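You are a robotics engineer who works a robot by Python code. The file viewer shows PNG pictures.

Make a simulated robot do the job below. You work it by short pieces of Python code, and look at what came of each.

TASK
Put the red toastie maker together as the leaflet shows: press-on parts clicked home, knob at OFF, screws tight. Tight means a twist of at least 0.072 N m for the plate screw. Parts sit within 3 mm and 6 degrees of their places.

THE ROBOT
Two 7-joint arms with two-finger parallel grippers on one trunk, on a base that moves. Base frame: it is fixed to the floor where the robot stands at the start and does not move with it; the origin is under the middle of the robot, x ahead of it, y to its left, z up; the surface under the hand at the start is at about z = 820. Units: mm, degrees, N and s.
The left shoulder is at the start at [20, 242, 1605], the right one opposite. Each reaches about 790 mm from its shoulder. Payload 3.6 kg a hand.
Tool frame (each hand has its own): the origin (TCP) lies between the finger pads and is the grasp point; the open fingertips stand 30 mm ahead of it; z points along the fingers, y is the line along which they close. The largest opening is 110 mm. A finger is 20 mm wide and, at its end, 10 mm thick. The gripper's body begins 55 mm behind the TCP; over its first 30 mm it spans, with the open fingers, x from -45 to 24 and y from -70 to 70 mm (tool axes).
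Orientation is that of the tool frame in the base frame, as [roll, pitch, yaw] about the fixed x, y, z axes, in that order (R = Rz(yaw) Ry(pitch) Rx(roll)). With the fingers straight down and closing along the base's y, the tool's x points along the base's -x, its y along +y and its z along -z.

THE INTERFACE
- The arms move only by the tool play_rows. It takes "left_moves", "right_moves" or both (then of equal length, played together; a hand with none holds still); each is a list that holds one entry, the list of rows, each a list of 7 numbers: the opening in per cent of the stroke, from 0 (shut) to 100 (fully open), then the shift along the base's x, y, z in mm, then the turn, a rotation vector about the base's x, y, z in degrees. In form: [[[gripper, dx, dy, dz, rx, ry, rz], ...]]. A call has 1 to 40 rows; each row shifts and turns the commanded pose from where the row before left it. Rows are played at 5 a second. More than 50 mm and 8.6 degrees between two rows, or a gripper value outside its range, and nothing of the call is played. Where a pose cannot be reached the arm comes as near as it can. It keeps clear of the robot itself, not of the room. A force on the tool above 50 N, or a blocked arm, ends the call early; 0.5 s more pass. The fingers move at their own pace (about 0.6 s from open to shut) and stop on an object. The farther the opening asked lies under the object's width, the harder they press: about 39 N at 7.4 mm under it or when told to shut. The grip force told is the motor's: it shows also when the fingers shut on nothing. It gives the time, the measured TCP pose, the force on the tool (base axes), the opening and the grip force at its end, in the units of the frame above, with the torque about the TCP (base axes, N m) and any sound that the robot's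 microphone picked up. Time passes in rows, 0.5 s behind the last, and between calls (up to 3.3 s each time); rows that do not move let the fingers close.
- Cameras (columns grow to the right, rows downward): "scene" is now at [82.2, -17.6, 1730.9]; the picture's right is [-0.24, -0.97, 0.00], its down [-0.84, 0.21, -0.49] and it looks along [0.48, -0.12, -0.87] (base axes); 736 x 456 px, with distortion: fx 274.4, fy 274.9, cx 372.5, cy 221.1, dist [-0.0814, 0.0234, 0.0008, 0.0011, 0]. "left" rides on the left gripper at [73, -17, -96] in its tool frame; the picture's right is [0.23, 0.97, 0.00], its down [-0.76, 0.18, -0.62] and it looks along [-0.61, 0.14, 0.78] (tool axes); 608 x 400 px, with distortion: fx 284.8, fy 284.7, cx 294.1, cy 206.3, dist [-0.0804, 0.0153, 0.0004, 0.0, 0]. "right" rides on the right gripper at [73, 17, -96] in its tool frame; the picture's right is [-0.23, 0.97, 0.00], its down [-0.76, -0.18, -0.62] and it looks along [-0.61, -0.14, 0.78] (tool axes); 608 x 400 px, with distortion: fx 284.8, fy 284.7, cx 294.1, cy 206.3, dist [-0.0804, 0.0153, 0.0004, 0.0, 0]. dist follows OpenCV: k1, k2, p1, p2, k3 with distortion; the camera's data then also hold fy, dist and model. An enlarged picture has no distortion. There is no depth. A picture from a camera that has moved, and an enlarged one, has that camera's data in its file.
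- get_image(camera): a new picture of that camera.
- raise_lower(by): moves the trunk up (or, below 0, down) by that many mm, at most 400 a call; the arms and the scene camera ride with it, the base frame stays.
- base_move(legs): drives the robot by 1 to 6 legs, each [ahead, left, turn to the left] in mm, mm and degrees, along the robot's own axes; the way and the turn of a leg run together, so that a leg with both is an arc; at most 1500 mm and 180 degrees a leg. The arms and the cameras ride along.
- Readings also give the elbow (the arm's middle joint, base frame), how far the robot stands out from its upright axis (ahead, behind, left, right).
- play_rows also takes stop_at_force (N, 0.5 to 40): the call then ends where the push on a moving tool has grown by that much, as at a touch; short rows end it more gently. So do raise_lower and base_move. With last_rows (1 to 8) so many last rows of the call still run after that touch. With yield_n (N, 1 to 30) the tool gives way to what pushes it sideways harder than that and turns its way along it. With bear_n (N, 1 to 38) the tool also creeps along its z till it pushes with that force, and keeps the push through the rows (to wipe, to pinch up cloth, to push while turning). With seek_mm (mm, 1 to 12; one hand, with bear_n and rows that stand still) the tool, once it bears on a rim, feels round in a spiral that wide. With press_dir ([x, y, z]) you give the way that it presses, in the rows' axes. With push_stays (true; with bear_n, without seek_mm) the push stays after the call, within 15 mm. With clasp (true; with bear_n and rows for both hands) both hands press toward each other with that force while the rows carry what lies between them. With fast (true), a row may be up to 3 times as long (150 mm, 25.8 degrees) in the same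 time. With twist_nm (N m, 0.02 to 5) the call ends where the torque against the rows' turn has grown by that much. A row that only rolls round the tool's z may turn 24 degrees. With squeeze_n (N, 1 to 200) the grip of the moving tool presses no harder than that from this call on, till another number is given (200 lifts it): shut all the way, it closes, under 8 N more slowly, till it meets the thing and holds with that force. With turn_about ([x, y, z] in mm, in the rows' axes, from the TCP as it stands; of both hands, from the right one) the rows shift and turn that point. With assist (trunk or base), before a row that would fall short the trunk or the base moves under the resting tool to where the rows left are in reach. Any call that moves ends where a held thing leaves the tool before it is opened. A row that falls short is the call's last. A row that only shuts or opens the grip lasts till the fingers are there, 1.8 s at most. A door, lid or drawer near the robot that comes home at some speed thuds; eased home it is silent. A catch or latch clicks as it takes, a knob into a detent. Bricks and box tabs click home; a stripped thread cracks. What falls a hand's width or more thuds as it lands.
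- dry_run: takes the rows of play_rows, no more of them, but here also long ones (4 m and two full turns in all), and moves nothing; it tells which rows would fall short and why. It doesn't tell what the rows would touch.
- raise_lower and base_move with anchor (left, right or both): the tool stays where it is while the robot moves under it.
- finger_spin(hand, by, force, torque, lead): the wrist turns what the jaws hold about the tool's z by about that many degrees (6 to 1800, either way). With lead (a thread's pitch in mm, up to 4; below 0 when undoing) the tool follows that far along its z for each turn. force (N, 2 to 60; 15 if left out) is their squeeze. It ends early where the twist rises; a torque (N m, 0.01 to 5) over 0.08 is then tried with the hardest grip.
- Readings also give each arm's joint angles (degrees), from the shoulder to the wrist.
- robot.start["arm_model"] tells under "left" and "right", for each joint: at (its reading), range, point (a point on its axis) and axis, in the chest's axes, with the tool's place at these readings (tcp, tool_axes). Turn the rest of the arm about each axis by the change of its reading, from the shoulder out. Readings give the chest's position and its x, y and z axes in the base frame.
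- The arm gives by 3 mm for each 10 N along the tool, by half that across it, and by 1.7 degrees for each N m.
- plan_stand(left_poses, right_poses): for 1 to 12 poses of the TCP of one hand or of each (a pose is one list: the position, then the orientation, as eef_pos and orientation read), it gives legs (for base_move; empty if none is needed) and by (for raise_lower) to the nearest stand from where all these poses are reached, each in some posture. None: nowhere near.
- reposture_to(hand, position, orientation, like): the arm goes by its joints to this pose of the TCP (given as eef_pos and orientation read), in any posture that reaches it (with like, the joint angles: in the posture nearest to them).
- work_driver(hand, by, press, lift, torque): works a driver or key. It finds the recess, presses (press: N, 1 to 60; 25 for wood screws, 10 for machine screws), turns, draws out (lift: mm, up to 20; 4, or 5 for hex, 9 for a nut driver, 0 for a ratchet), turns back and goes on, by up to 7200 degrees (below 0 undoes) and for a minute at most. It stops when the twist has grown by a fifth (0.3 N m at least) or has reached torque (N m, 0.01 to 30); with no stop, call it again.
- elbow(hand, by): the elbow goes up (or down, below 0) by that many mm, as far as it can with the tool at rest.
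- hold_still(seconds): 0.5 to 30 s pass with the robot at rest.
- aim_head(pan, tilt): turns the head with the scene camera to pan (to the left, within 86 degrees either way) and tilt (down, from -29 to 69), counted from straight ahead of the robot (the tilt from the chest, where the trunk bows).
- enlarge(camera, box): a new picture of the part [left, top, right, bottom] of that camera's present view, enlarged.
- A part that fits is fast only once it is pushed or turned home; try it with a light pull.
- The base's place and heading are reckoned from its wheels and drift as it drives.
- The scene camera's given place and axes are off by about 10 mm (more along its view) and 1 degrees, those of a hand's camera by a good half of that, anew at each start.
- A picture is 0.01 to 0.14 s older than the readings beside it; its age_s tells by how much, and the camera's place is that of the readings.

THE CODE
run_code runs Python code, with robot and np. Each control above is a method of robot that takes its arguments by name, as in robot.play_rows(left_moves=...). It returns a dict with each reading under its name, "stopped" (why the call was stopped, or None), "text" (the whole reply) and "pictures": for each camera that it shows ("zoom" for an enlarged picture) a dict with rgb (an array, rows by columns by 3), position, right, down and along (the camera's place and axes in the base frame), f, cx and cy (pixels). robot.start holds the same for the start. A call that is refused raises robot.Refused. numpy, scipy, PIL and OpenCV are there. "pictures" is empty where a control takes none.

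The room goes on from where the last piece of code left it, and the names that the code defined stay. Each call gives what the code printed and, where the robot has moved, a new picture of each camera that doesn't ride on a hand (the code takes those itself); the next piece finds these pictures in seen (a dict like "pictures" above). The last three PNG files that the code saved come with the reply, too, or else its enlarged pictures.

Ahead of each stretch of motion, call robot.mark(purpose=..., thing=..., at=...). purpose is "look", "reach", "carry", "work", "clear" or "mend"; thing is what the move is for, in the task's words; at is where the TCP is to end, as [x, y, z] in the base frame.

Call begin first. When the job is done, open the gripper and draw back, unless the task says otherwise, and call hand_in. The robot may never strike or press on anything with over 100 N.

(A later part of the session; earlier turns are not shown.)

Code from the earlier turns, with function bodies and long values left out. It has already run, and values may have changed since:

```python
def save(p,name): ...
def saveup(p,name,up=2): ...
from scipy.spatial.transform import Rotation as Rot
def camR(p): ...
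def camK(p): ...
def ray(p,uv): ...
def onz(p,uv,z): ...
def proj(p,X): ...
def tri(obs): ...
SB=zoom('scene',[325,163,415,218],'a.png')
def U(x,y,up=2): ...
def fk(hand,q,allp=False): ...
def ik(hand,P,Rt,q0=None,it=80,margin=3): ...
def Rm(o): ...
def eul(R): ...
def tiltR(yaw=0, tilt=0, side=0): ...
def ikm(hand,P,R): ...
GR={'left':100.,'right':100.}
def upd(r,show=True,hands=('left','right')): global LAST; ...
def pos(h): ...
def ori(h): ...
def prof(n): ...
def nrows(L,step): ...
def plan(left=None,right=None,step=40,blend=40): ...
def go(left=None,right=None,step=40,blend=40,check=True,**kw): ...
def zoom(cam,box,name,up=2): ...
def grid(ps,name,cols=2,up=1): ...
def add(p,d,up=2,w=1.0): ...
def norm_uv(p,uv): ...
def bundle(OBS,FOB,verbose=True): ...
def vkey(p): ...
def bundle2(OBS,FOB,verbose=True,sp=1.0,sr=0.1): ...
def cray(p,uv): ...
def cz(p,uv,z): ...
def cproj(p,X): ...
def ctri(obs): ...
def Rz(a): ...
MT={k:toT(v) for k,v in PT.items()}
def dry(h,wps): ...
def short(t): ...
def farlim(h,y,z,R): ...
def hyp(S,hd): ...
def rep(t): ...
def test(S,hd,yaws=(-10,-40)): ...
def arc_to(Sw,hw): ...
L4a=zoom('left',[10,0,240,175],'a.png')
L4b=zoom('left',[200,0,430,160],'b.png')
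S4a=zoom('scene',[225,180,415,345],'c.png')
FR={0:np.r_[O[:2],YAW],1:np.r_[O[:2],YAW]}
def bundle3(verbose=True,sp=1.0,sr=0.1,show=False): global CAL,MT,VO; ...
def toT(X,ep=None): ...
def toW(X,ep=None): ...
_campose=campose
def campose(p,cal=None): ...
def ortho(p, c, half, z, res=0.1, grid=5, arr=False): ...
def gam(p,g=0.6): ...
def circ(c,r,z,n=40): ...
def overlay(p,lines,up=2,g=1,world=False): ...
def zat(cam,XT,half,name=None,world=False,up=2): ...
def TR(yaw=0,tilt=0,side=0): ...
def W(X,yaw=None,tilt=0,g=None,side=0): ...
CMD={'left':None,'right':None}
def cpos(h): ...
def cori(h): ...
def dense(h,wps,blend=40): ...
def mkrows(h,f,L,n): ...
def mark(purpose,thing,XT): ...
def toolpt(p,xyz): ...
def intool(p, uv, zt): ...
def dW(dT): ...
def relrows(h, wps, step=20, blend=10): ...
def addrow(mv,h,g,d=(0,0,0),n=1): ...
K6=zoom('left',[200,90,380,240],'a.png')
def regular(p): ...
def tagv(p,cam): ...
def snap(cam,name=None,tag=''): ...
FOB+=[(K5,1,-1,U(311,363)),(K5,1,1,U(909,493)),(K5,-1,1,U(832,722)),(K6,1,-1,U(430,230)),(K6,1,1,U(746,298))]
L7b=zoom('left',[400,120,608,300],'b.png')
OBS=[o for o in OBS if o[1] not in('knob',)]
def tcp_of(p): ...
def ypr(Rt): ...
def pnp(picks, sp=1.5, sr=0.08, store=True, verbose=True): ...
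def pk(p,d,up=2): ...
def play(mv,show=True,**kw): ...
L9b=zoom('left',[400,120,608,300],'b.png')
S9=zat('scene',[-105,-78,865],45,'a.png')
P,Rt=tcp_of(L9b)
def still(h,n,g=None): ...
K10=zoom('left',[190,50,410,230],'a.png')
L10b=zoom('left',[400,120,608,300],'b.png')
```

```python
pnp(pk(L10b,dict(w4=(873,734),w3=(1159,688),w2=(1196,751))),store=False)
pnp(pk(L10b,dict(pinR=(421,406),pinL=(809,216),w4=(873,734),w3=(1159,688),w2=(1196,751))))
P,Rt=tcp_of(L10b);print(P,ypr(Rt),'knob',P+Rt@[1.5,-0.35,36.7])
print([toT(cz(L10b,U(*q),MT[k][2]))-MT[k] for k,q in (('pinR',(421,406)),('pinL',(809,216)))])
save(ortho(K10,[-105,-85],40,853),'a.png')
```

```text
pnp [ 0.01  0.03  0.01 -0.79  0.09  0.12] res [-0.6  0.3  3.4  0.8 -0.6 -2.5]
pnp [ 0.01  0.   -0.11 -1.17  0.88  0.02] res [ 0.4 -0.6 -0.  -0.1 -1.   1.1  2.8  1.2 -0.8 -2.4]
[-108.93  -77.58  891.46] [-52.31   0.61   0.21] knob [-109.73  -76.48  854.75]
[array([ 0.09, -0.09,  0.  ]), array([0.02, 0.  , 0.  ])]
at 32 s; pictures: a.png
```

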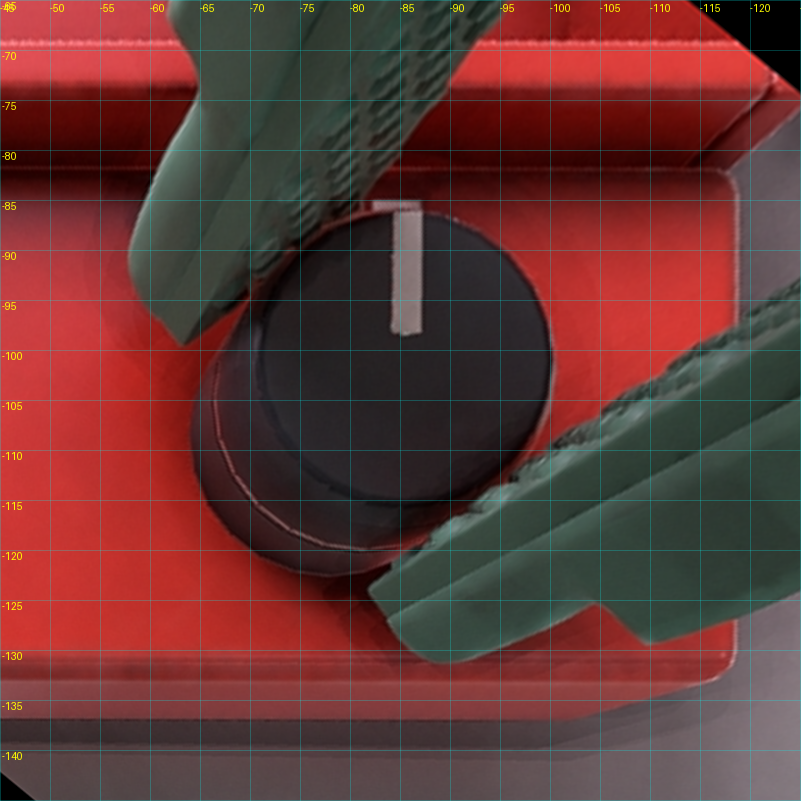

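```python
def pull(h,d=(0,0,1.3)):
    mv={h+'_moves':[[]]};addrow(mv,h,GR[h]*1.1,d);addrow(mv,h,GR[h]*1.1,n=3)
    return play(mv)
r=pull('left')
K11=zoom('left',[190,50,410,230],None)
grid([ortho(K10,[-105,-85],40,853,0.15),ortho(K11,[-105,-85],40,853,0.15)],'a.png')
```

```text
t 32.4 stopped: None | 
  left [ 438.1 -196.1  891.9] [179.4   0.1 117.1] F [-1.9  0.9 -2.6] T [ 0.05 -0.02  0.02] w 26.8 g 39.2 q [  55.    2.  -79.  104.  101. -137.  110.]
   T [-107.61  -78.49  891.9 ] read-pred [ 0.02 -0.1  -1.3 ] [ 0.09  0.05 -0.  ] elbow [ -34.66  191.46 1017.3 ]
cell 534 534
at 32 s; pictures: scene, a.png
```

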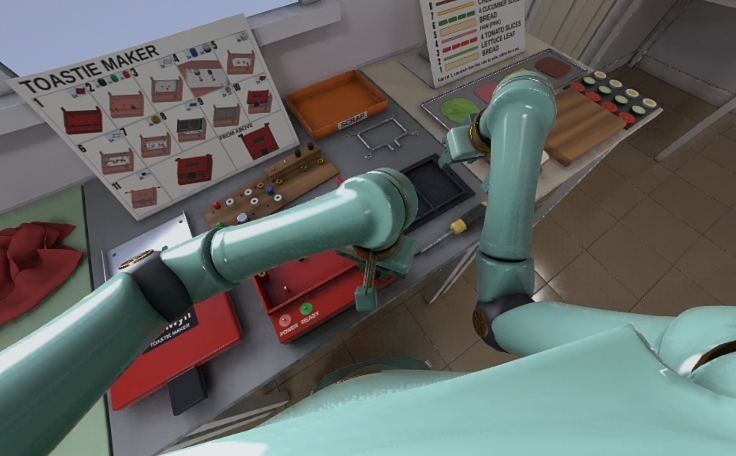

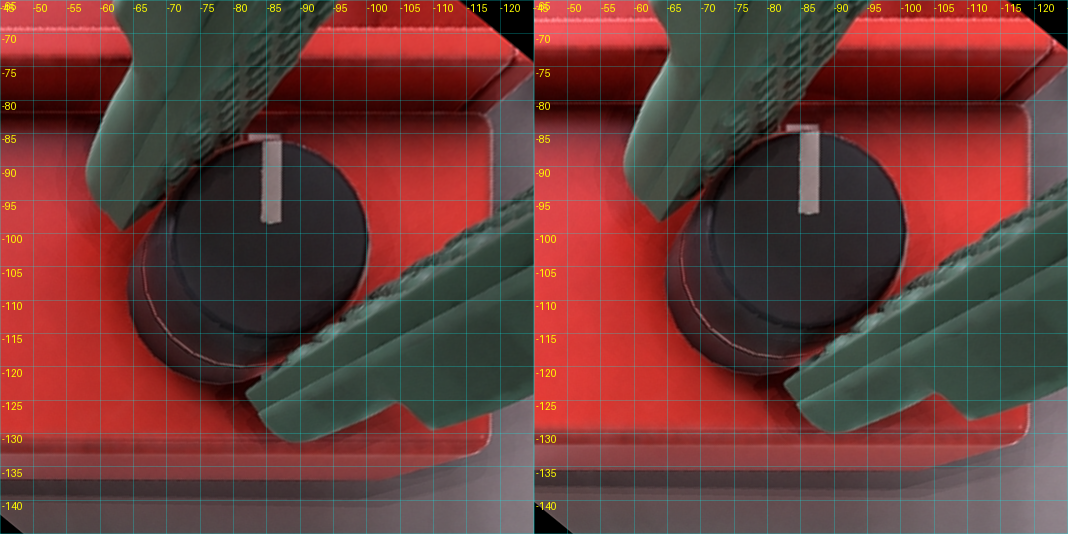

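```python
def intoolx(p,uv,xt):
    o,R=_campose(p);v=R@np.r_[norm_uv(p,uv),1];o=(o-p['P'])@p['R'];v=v@p['R'];return o+v*(xt-o[0])/v[0]
for q in ((746,298),(783,303),(820,308),(850,340),(868,420),(876,485),(945,510),(965,680),(1025,790)): print(q,intoolx(K6,U(*q),10)-[0,13.4,0],intoolx(K6,U(*q),8)-[0,13.4,0])
PEG=[toT(cz(SB,U(*q),828),0) for q in ((163,356),(305,337),(449,315),(590,295),(190,563),(337,542),(484,521),(629,499))]
print(np.array(PEG))
def tT(obs):
    A=np.zeros((3,3));b=np.zeros(3);rs=[]
    for p,uv in obs:
        o,v=cray(p,uv);o=toT(o,p['ep']);v=v@Rz(FR[p['ep']][2]);rs.append((o,v))
    X=None
    for it in range(2):
        A=np.zeros((3,3));b=np.zeros(3)
        for o,v in rs:
            w=1 if X is None else 1/np.sum((X-o)**2);M=w*(np.eye(3)-np.outer(v,v));A+=M;b+=M@o
        X=np.linalg.solve(A,b)
    return X,np.array([np.linalg.norm(np.cross(X-o,v)) for o,v in rs])
print('peg top',tT([(L4a,U(714,262)),(L7b,U(935,599)),(L10b,U(998,653)),(S4a,U(459,137))]))
print('green top',tT([(L4b,U(537,288)),(S4a,U(187,241)),(SB,U(183,479))]))
S12=zat('scene',[195,70,830],75,None)
save(ortho(S12,[195,60],[65,130],828,0.18,10),'a.png')
grid([ortho(L4b,MT['green'],16,825,0.08,2),ortho(L4b,MT['green'],16,839,0.08,2),ortho(L4b,MT['red'],16,825,0.08,2),ortho(L4b,MT['red'],16,839,0.08,2),ortho(S12,MT['green'],16,825,0.08,2),ortho(S12,MT['green'],16,839,0.08,2),ortho(S12,MT['red'],16,825,0.08,2),ortho(S12,MT['red'],16,839,0.08,2)],'b.png',4)
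```

```text
(746, 298) [10.    0.86 29.8 ] [ 8.    1.66 34.1 ]
(783, 303) [10.    4.37 30.41] [ 8.    5.29 34.73]
(820, 308) [10.    7.93 31.02] [ 8.    8.97 35.36]
(850, 340) [10.   10.21 25.87] [ 8.   11.34 30.03]
(868, 420) [10.   10.19 12.19] [ 8.   11.32 15.87]
(876, 485) [10.    9.63  2.42] [ 8.   10.73  5.76]
(945, 510) [10.   14.92  0.82] [ 8.   16.21  4.1 ]
(965, 680) [ 10.    12.91 -19.35] [  8.    14.13 -16.78]
(1025, 790) [ 10.    15.03 -28.86] [  8.    16.32 -26.64]
[[209.9  157.   828.  ]
 [213.93 121.54 828.  ]
 [218.91  85.39 828.  ]
 [223.32  49.82 828.  ]
 [146.63 149.18 828.  ]
 [150.93 113.48 828.  ]
 [155.26  77.59 828.  ]
 [159.94  42.   828.  ]]
peg top (array([159.4 ,  42.09, 829.77]), array([0.04, 0.24, 0.15, 0.45]))
green top (array([163.46, 149.71, 838.22]), array([0.06, 0.95, 0.74]))
cell 401 401
at 32 s; pictures: a.png, b.png
```

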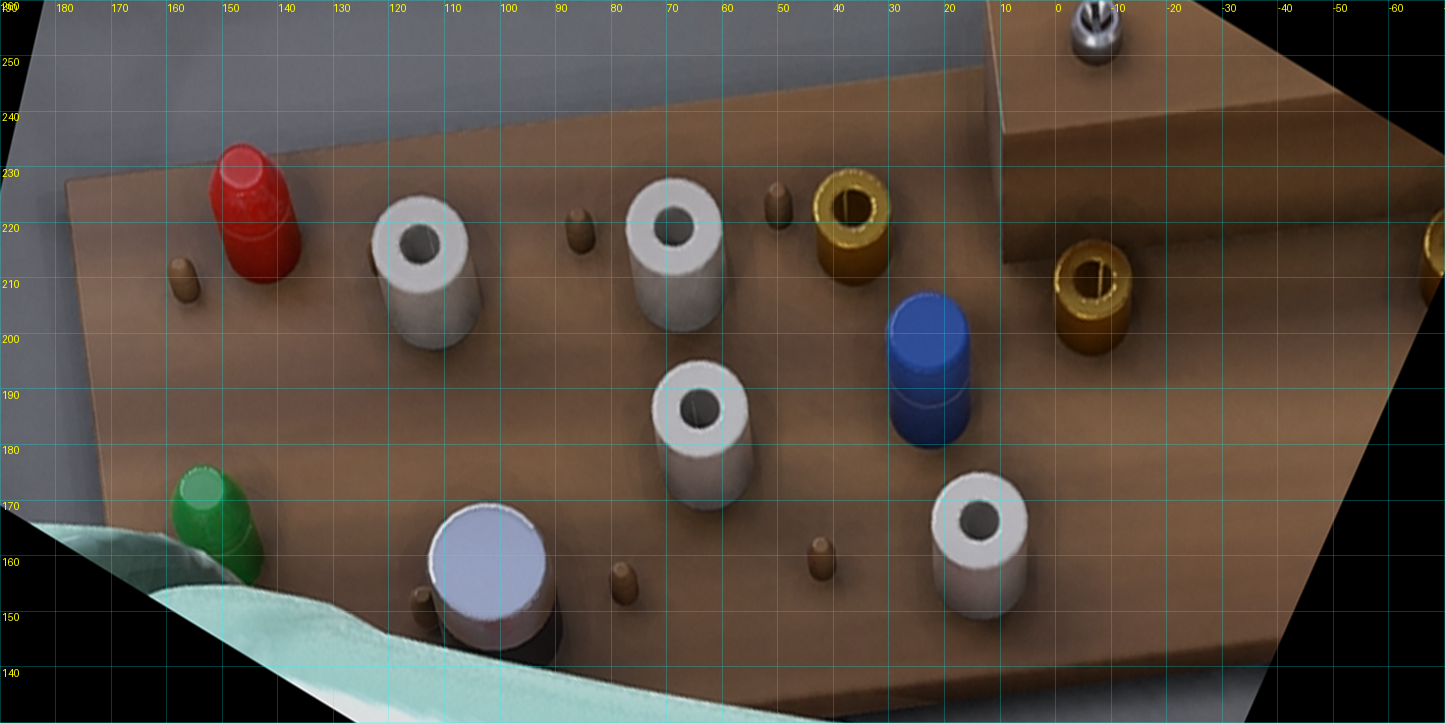

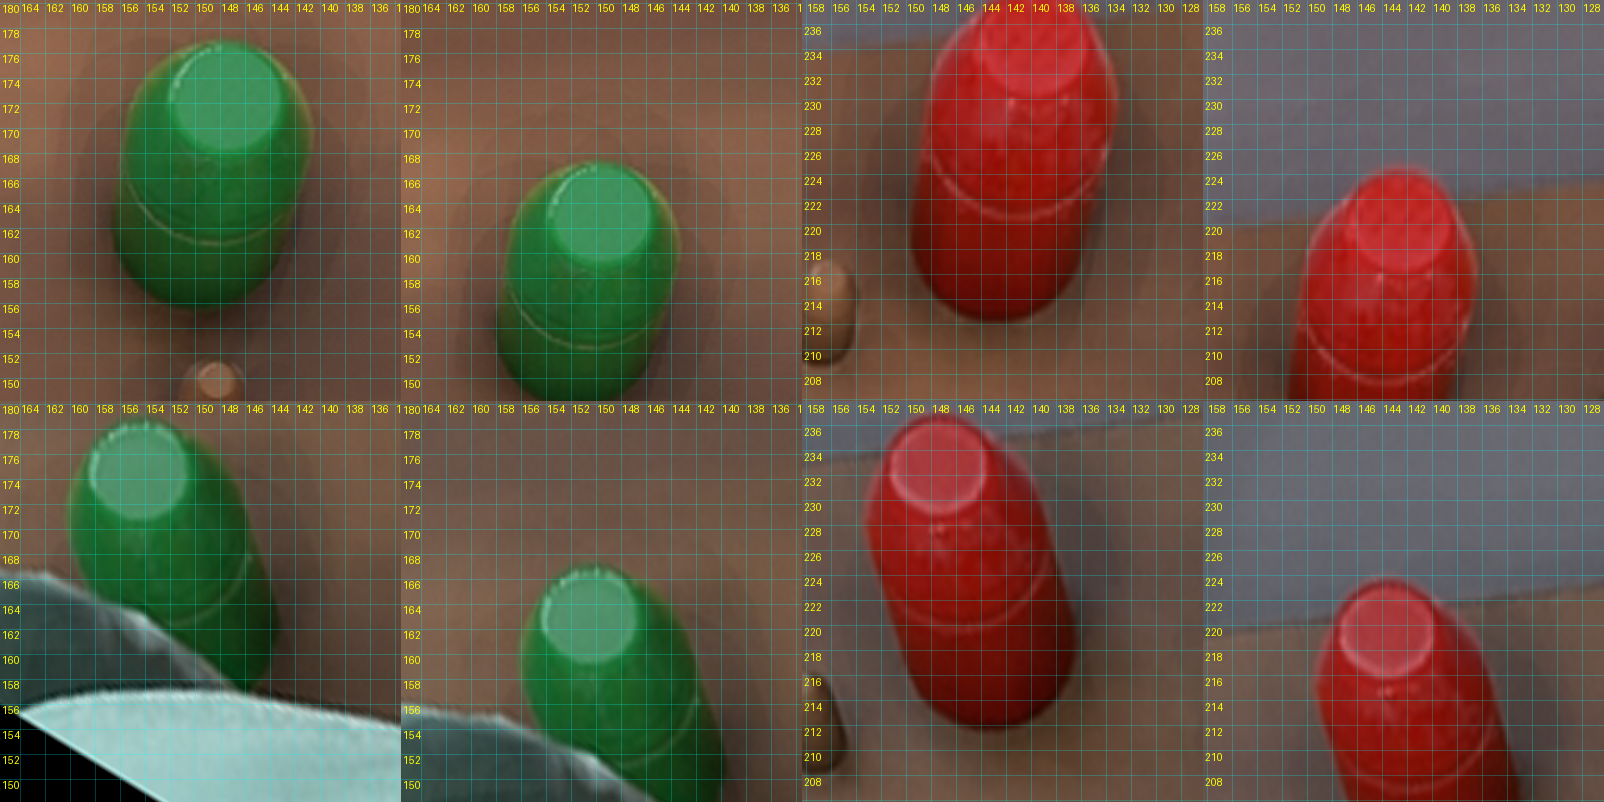

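```python
MT['green']=np.array([162.5,150.1,840]);MT['red']=np.array([219.2,143,840])
OBS=[o for o in OBS if o[1] not in('green','red')]
def cat(*mvs):
    out={}
    for m in mvs:
        for k,v in m.items(): out.setdefault(k,[[]])[0].extend(v[0])
    return out
def checked(mv):
    t=robot.dry_run(**mv)['text']
    if not t.startswith('every'): print('DRY:',t); raise Exception('would fall short')
    return mv
class Seq:
    # chains stretches of rows for one hand into one call
    def __init__(s,h): s.h=h;s.p=cpos(h).copy();s.R=cori(h).copy();s.g=GR[h];s.rows=[]
    def grip(s,mm,n=1):
        s.g=mm/1.1
        for i in range(n): s.rows.append([s.g,0,0,0,0,0,0])
        return s
    def path(s,wps,step=40,blend=30):
        h=s.h;old=(CMD[h],GR[h]);CMD[h]=(s.p,s.R);GR[h]=s.g
        try: rows=plan(**{h:wps},step=step,blend=blend)[h+'_moves'][0]
        finally: CMD[h],GR[h]=old
        for row in rows: s.p=s.p+row[1:4];s.R=Rot.from_rotvec(row[4:7],degrees=True).as_matrix()@s.R
        s.g=rows[-1][0];s.rows+=rows;return s
    def T(s): return toT(s.p)
    def mv(s): return {s.h+'_moves':[s.rows]}
    def run(s,check=True,**kw):
        print('rows',len(s.rows))
        return play(checked(s.mv()) if check else s.mv(),**kw)
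mark('clear','knob',toT(cpos('left'))+[0,0,25])
s=Seq('left');t=s.T();s.grip(35).run(check=False)
mark('reach','green lamp',[162.5,150.1,858.5])
s=Seq('left');s.path([W(t+[0,0,42],-52,g=35),W([120,120,938],-25,g=24),W([162.5,150.1,925],-20,g=23),W([162.5,150.1,876],-20)],blend=28).run()
G0=zoom('left',[190,50,410,230],'a.png');S13=zat('scene',[-105,-78,865],45,'b.png')
```

```text
rows 1
t 33.0 stopped: None | 
  left [ 438.6 -194.1  892.1] [179.4   0.1 117.1] F [-0.2  0.6  0.8] T [ 0.04 -0.02  0.01] w 34.8 g 0.0 q [  55.    2.  -79.  104.  101. -137.  110.]
   T [-107.49  -76.43  892.1 ] read-pred [ 0.14  1.96 -1.1 ] [ 0.09  0.05 -0.  ] elbow [ -36.72  193.71 1016.5 ]
rows 15
t 36.5 stopped: None | 
  left [746.  -21.2 875.3] [-179.8   -0.1  149.3] F [-0.3 -0.7 -0.3] T [ 0.01 -0.03  0.01] w 22.8 g 0.0 q [  50.   35.  -48.   91.   95. -123.   79.]
   T [162.64 150.33 875.3 ] read-pred [ 0.14  0.23 -0.7 ] [-0.12  0.19 -0.04] elbow [ -15.35  376.52 1037.  ]
at 36 s; pictures: scene, a.png, b.png
```

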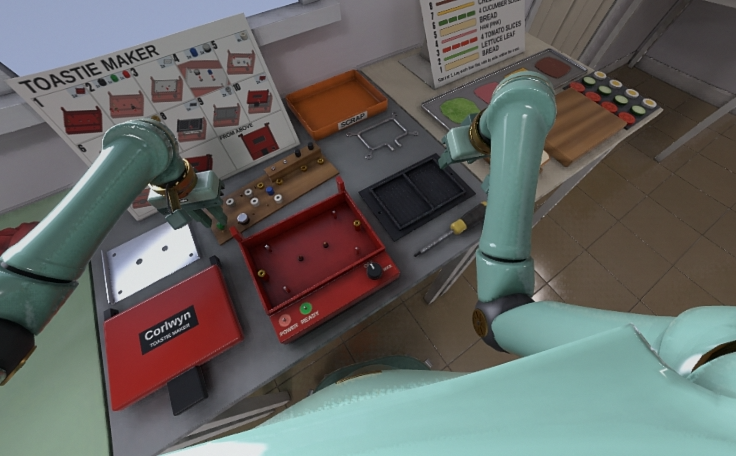

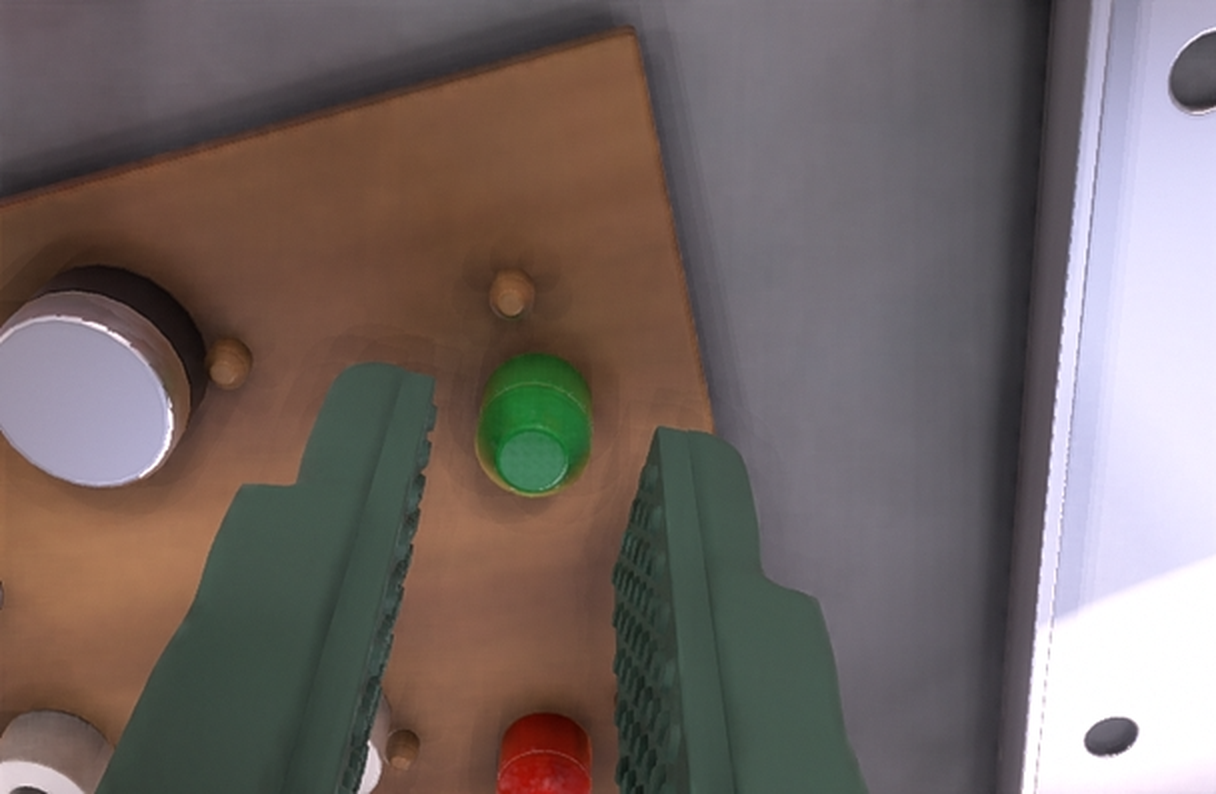

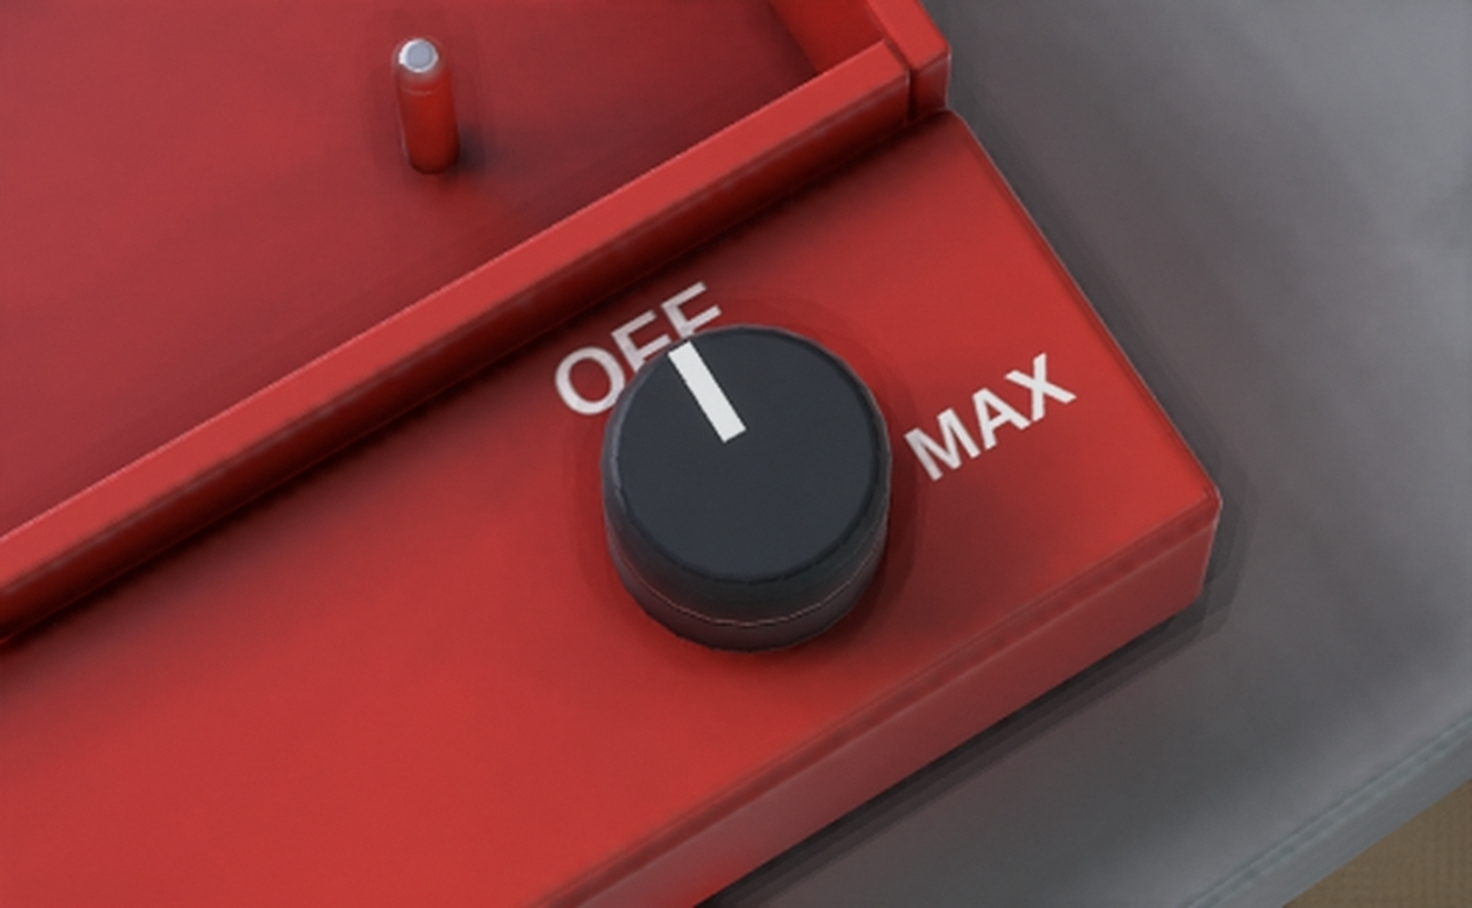

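```python
a=toT(cz(S13,U(735,436),871.3));b=toT(cz(S13,U(679,347),871.3));print('knob pointer',np.degrees(np.arctan2(*(b-a)[[1,0]])),toT(cz(S13,U(746,452),871)),toT(cz(S13,U(417,54),853)))
X,e=tT([(G0,U(531,461)),(L4b,U(537,288)),(S4a,U(187,241))]);print(X,e,'by z=840',toT(cz(G0,U(531,461),840)),toT(G0['P']))
for i,q in enumerate(PEG): MT['peg%d'%i]=np.r_[q[:2]+[-0.5,0],829.8]
print(toT(cz(G0,U(510,301),829.8)),MT['peg4'],toT(cz(G0,U(1111,736),822)),MT['rBR'])
d=toT(cz(G0,U(531,461),840))-toT(G0['P']);d[2]=0;d=0.6*d;print(d)
s=Seq('left');t=s.T();s.path([W(t+d+[0,0,-5]),W(t+d+[0,0,-17])],step=10,blend=3).grip(0).run()
G1=zoom('left',[220,110,340,210],'a.png');G1w=snap('left','b.png')
```

```text
knob pointer -0.3498824365632349 [-107.29  -77.72  871.  ] [-47.22 -74.43 853.  ]
[163.03 149.58 838.74] [0.13 0.23 0.94] by z=840 [162.35 149.62 840.  ] [162.04 149.97 875.68]
[146.96 149.02 829.8 ] [146.13 149.18 829.8 ] [229.67 230.82 822.  ] [228.49 230.75 823.23]
[ 0.19 -0.21  0.  ]
rows 3
t 37.8 stopped: None | 
  left [746.1 -21.2 858.6] [-179.8   -0.2  149.4] F [ 0.2 -0.5  1. ] T [0.04 0.01 0.  ] w 13.0 g 39.0 q [  47.   33.  -46.   89.   92. -121.   76.]
   T [162.74 150.35 858.6 ] read-pred [ 0.05  0.46 -0.4 ] [-0.07  0.27  0.06] elbow [ -24.17  373.64 1027.4 ]
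at 38 s; pictures: scene, a.png, b.png
```

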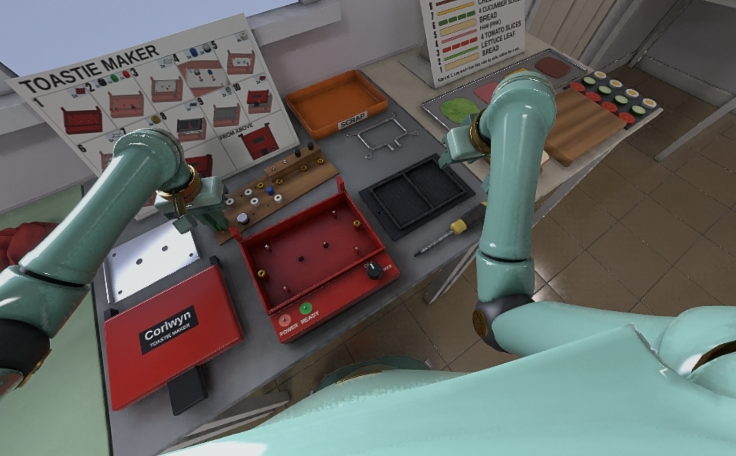

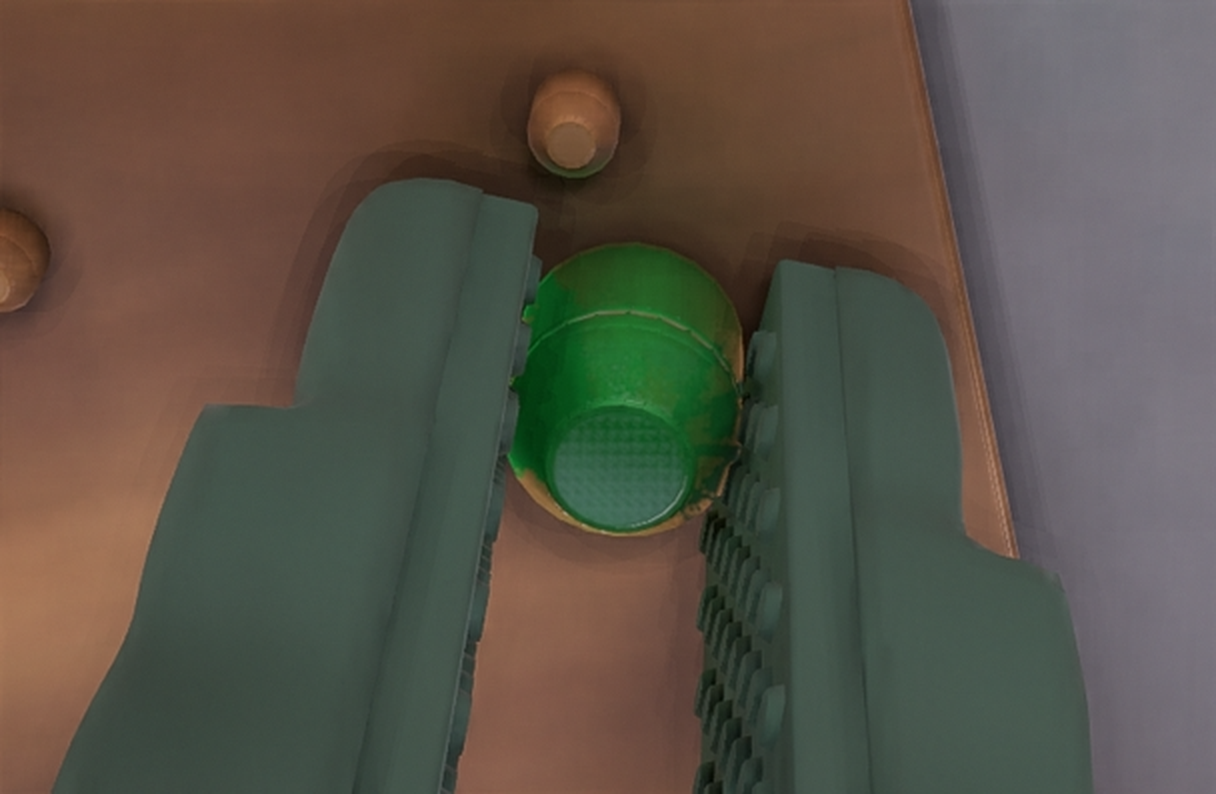

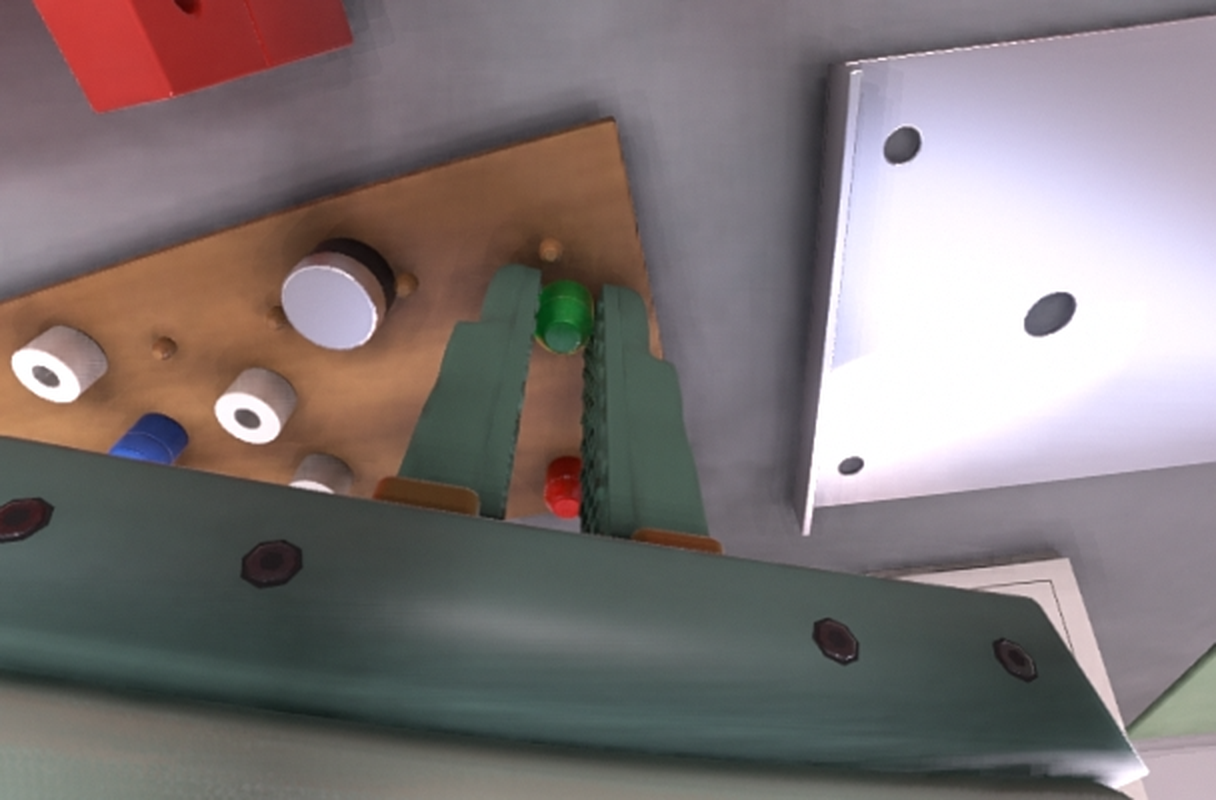

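```python
add(G1w,dict(w4=(45,376),w3=(248,418),thermo=(330,308),rFR=(902,145),rBR=(851,465),rcR=(1050,314),lugL_BR=(96,112),lugL_BL=(174,96)),2,0.6)
add(G1,dict(peg4=(571,145)));add(G0,dict(peg4=(510,301),rBR=(1111,736)));add(L4b,dict(peg4=(528,113)))
FOB+=[(G1,1,-1,U(539,207)),(G1,1,1,U(780,260))]
bundle3(sp=0.7,sr=0.08)
P,Rt=tcp_of(G1);print(P,ypr(Rt))
def inhand(p,top_uv,zt,edge_uv=None,h=None,r=None):
    c=intool(p,top_uv,zt);s='top '+str(c)
    if edge_uv is not None:
        e=intool(p,edge_uv,zt+h);s+=' bottom edge dist %.2f'%np.linalg.norm((e-c)[:2])
    print(s);return c
for zt in (838.5,839,840): c=inhand(G1,U(621,470),P[2]-zt,U(630,242),zt-825)
print(tT([(G0,U(531,461)),(L4b,U(537,288)),(S4a,U(187,241))]))
print({k:MT[k].round(1) for k in('peg4','w4','ready','power','rFR','rBR','thermo')})
mark('carry','green lamp',[-101,58.3,887])
s=Seq('left');t=s.T();s.path([W(t+[0,0,75]),W([40,110,940],-18),W([-101,58.3,935],-18),W([-101,58.3,917],-18)],blend=35).run()
G2=zoom('left',[220,80,370,210],'a.png');G2w=snap('left','b.png')
```

```text
{'left': array([ 0.18, -0.52, -0.15,  7.14,  3.84,  8.37]), 'right': array([-0.01,  0.27, -0.03, -8.93,  1.97, -2.4 ]), 'scene': array([-0.02, -0.46, -0.23, -2.51, -8.38, 15.23])} [ 9.88 29.93  0.94] {0: array([ 560.59, -137.01,  -10.47]), 1: array([ 558.73, -138.52,  -10.71])}
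rms mrad 0.5008737605564472
  off right 0 lugL_BL [-3.74  0.11]
  off right 0 p2 [-0.09 -5.87]
scene None [-0.    0.02 -0.03 -0.16  0.06 -0.22]
left [ 436.09 -195.13  911.8 ] [-0.02 -0.03 -0.    0.73  0.35  0.07]
left [746.29 -21.64 858.1 ] [ 0.06 -0.06  0.01 -0.52 -0.06  1.13]
left [745.34 -21.44 875.68] [-0.02  0.03  0.09  0.1  -0.06 -0.03]
[162.15 149.66 859.26] [-19.8   -0.21  -0.09]
top [-0.97  0.2  20.76] bottom edge dist 8.05
top [-0.67  0.17 20.26] bottom edge dist 7.75
top [-0.08  0.09 19.26] bottom edge dist 7.15
(array([162.86, 149.19, 838.13]), array([0.04, 0.03, 1.06]))
{'peg4': array([147. , 148.6, 828.6]), 'w4': array([157.5,  13.2, 838.3]), 'ready': array([-100.8,   58.3,  861.6]), 'power': array([-100.8,   98.4,  861.3]), 'rFR': array([132.4, 227.1, 822.7]), 'rBR': array([227.6, 230.2, 823.1]), 'thermo': array([148.2,  99.5, 840.5])}
rows 13
t 40.7 stopped: None | 
  left [472.2 -61.  915.8] [-179.6   -0.2  151.2] F [-0.1  0.1 -0.1] T [0.   0.01 0.  ] w 13.0 g 38.9 q [  57.   27.  -79.  133.  108. -135.  147.]
   T [-99.43  60.09 915.8 ] read-pred [ 1.57  1.79 -1.2 ] [-0.25  0.37 -0.09] elbow [  -1.54  326.01 1039.8 ]
at 41 s; pictures: scene, a.png, b.png
```

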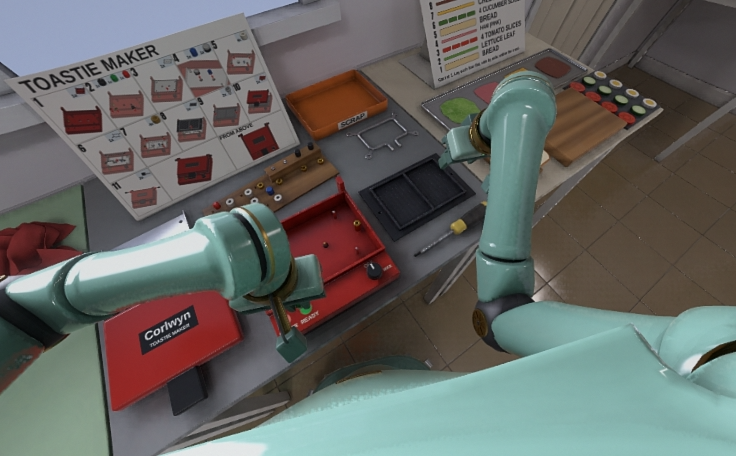

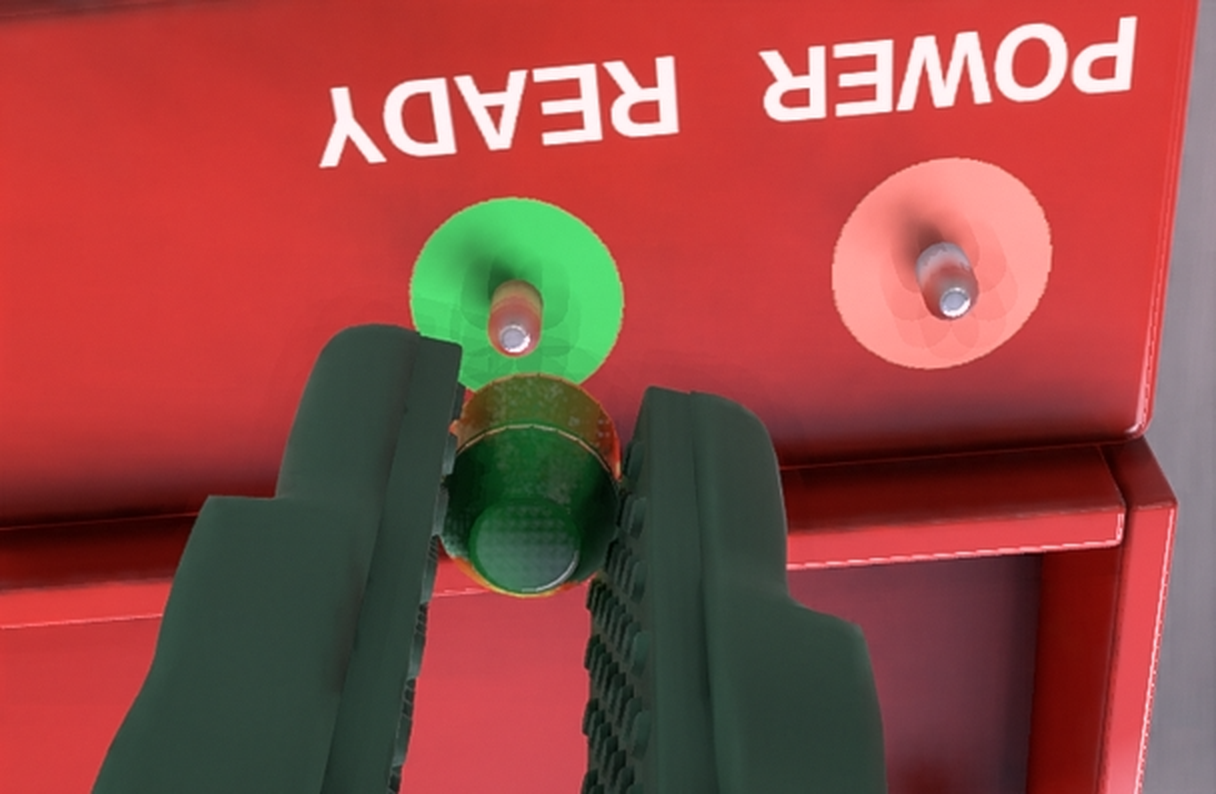

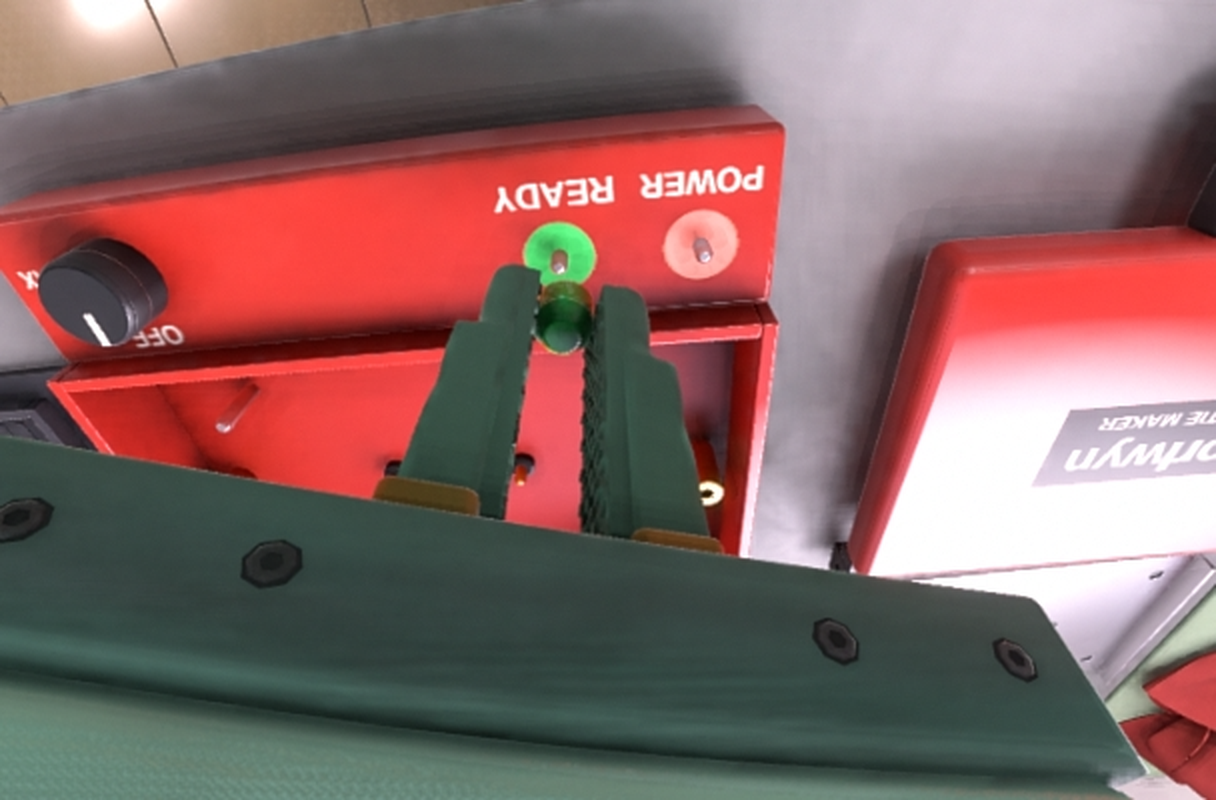

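```python
add(G2,dict(ready=(513,338),power=(954,300)));add(G2w,dict(bossL=(709,492),pinL=(520,483),postFR=(222,428),labFR=(1070,409),labBR=(1031,486)),2,0.5)
bundle3(sp=0.7,sr=0.08,verbose=False)
P,Rt=tcp_of(G2);c=inhand(G2,U(526,549),18.6,U(533,373),15);b=P+Rt@(c+[0,0,15])
tg=toT(cz(G2,U(513,338),MT['ready'][2]));print('tcp',P,ypr(Rt),'cmd',toT(cpos('left')),'part',b,'pin',tg,MT['ready'])
d=tg-b;print(d)
def press_on(h,d,gap=1.0,force=20,seek=2.5):
    s=Seq(h);t=s.T();s.path([W(t+[d[0],d[1],0.35*d[2]]),W(t+[d[0],d[1],d[2]+gap])],step=9,blend=3).run()
    return play(still(h,5),bear_n=force,seek_mm=seek)
mark('work','green lamp',toT(cpos('left'))+[d[0],d[1],d[2]-8])
press_on('left',d)
G3=zoom('left',[220,80,370,210],'a.png');print(toT(G3['P']))
```

```text
top [ 0.08  0.06 18.6 ] bottom edge dist 7.22
tcp [-99.56  60.88 916.26] [-18.23  -0.27  -0.1 ] cmd [-100.83   58.49  917.  ] part [-99.77  60.9  882.66] pin [-100.82   58.18  861.51] [-100.79   58.18  861.51]
[ -1.05  -2.71 -21.15]
rows 4
t 41.8 stopped: None | 
  left [470.6 -64.3 898.3] [-179.6   -0.2  151.2] F [-0.5 -0.3  0.3] T [-0.04  0.01 -0.01] w 13.0 g 38.9 q [  54.   26.  -79.  130.  103. -134.  144.]
   T [-100.22   56.74  898.3 ] read-pred [1.66 0.96 1.45] [-0.25  0.37 -0.09] elbow [ -12.67  326.48 1027.2 ]
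t 44.8 stopped: stopped in row 5 (left hand): it sank and bears again, or is held from two sides; the commanded pose is now the measured one | the left tool went since the first touch: [0.2, 0.6, -0.8] / heard: snap
  left [471.2 -63.9 887.1] [179.7   0.  151.2] F [-0.4  0.9  0.7] T [ 0.04  0.03 -0.02] w 13.0 g 39.0 q [  52.   27.  -80.  129.  100. -133.  143.]
   T [-99.7   57.25 887.1 ] read-pred [ 2.18  1.47 -9.75] [ 0.26 -0.14 -0.09] elbow [ -16.27  327.23 1019.9 ]
[-100.01   57.58  886.62]
at 45 s; pictures: scene, a.png
```

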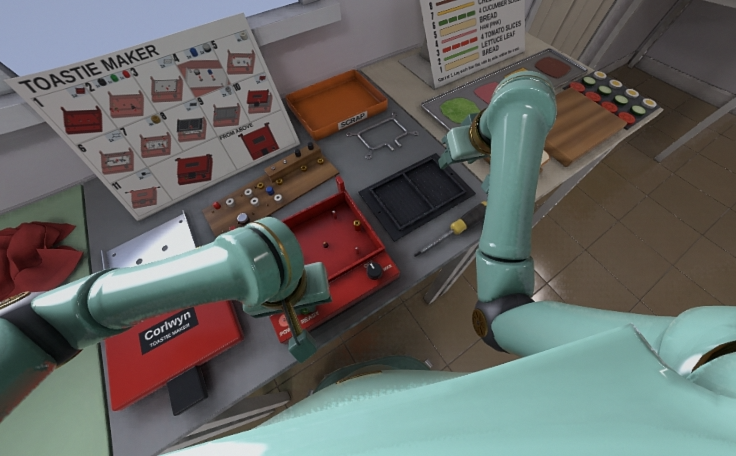

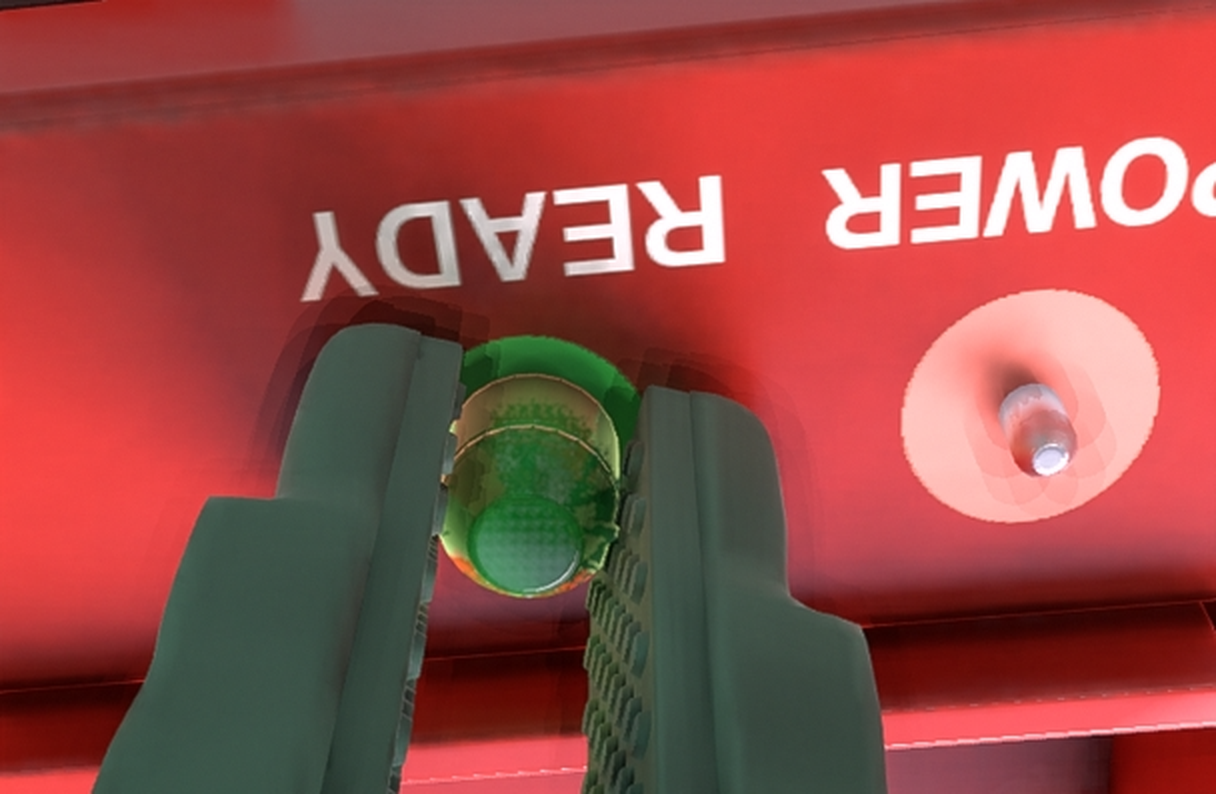

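```python
def check_release(h,thing,open_mm,d=(0,0,1.3)):
    r=pull(h,d);F=np.array(r[h+'_force'])@dW(d)/np.linalg.norm(d)
    if F>-1.2: raise Exception('does not hold: %.1f'%F)
    mark('clear',thing,toT(cpos(h))+[0,0,25]);Seq(h).grip(open_mm).run(check=False,show=False)
check_release('left','green lamp',20)
RED=np.array([219.3,143,840])
mark('reach','red lamp',[219.3,143,858.5])
s=Seq('left');t=s.T();s.path([W(t+[0,0,42],-18,g=21),W([130,125,938],-50,g=22),W([219.3,143,922],-65,g=22),W([219.3,143,876],-65)],blend=28).run()
H0=zoom('left',[190,50,410,230],'a.png')
print(dry('left',[W([0,110,935],-25)[:2],W([-101,98.4,925],-18)[:2],W([-101,98.4,915],-18)[:2],W([-101,98.4,882],-18)[:2]]))
```

```text
t 45.6 stopped: None | 
  left [471.2 -63.9 887.1] [179.7   0.  151.2] F [-1.6  1.   1. ] T [-0.03  0.04  0.  ] w 13.0 g 38.8 q [  52.   27.  -80.  129.  100. -133.  143.]
   T [-99.7   57.25 887.1 ] read-pred [ 0.   0.  -1.3] [0. 0. 0.] elbow [ -16.27  327.23 1019.9 ]
Traceback (most recent call last):
  File "code54", line 6, in <module>
    check_release('left','green lamp',20)
    ~~~~~~~~~~~~~^^^^^^^^^^^^^^^^^^^^^^^^
  File "code54", line 4, in check_release
    if F>-1.2: raise Exception('does not hold: %.1f'%F)
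               ^^^^^^^^^^^^^^^^^^^^^^^^^^^^^^^^^^^^^^^^
Exception: does not hold: 1.0
at 46 s; pictures: scene
```

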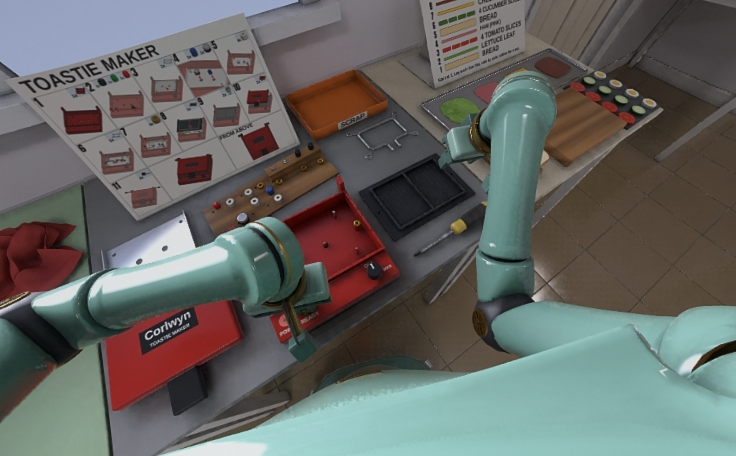

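```python
r=pull('left',(0,0,1.5));G4=zoom('left',[220,80,370,210],None);grid([G3,G4],'a.png')
```

```text
t 46.5 stopped: None | 
  left [471.4 -63.9 887.3] [179.7   0.  151.2] F [-0.7  0.9 -4.3] T [0.02 0.08 0.01] w 13.0 g 38.8 q [  52.   27.  -80.  129.  101. -133.  143.]
   T [-99.5   57.28 887.3 ] read-pred [ 0.2   0.04 -2.6 ] [0. 0. 0.] elbow [ -13.64  327.83 1020.6 ]
cell 608 397
at 47 s; pictures: scene, a.png
```

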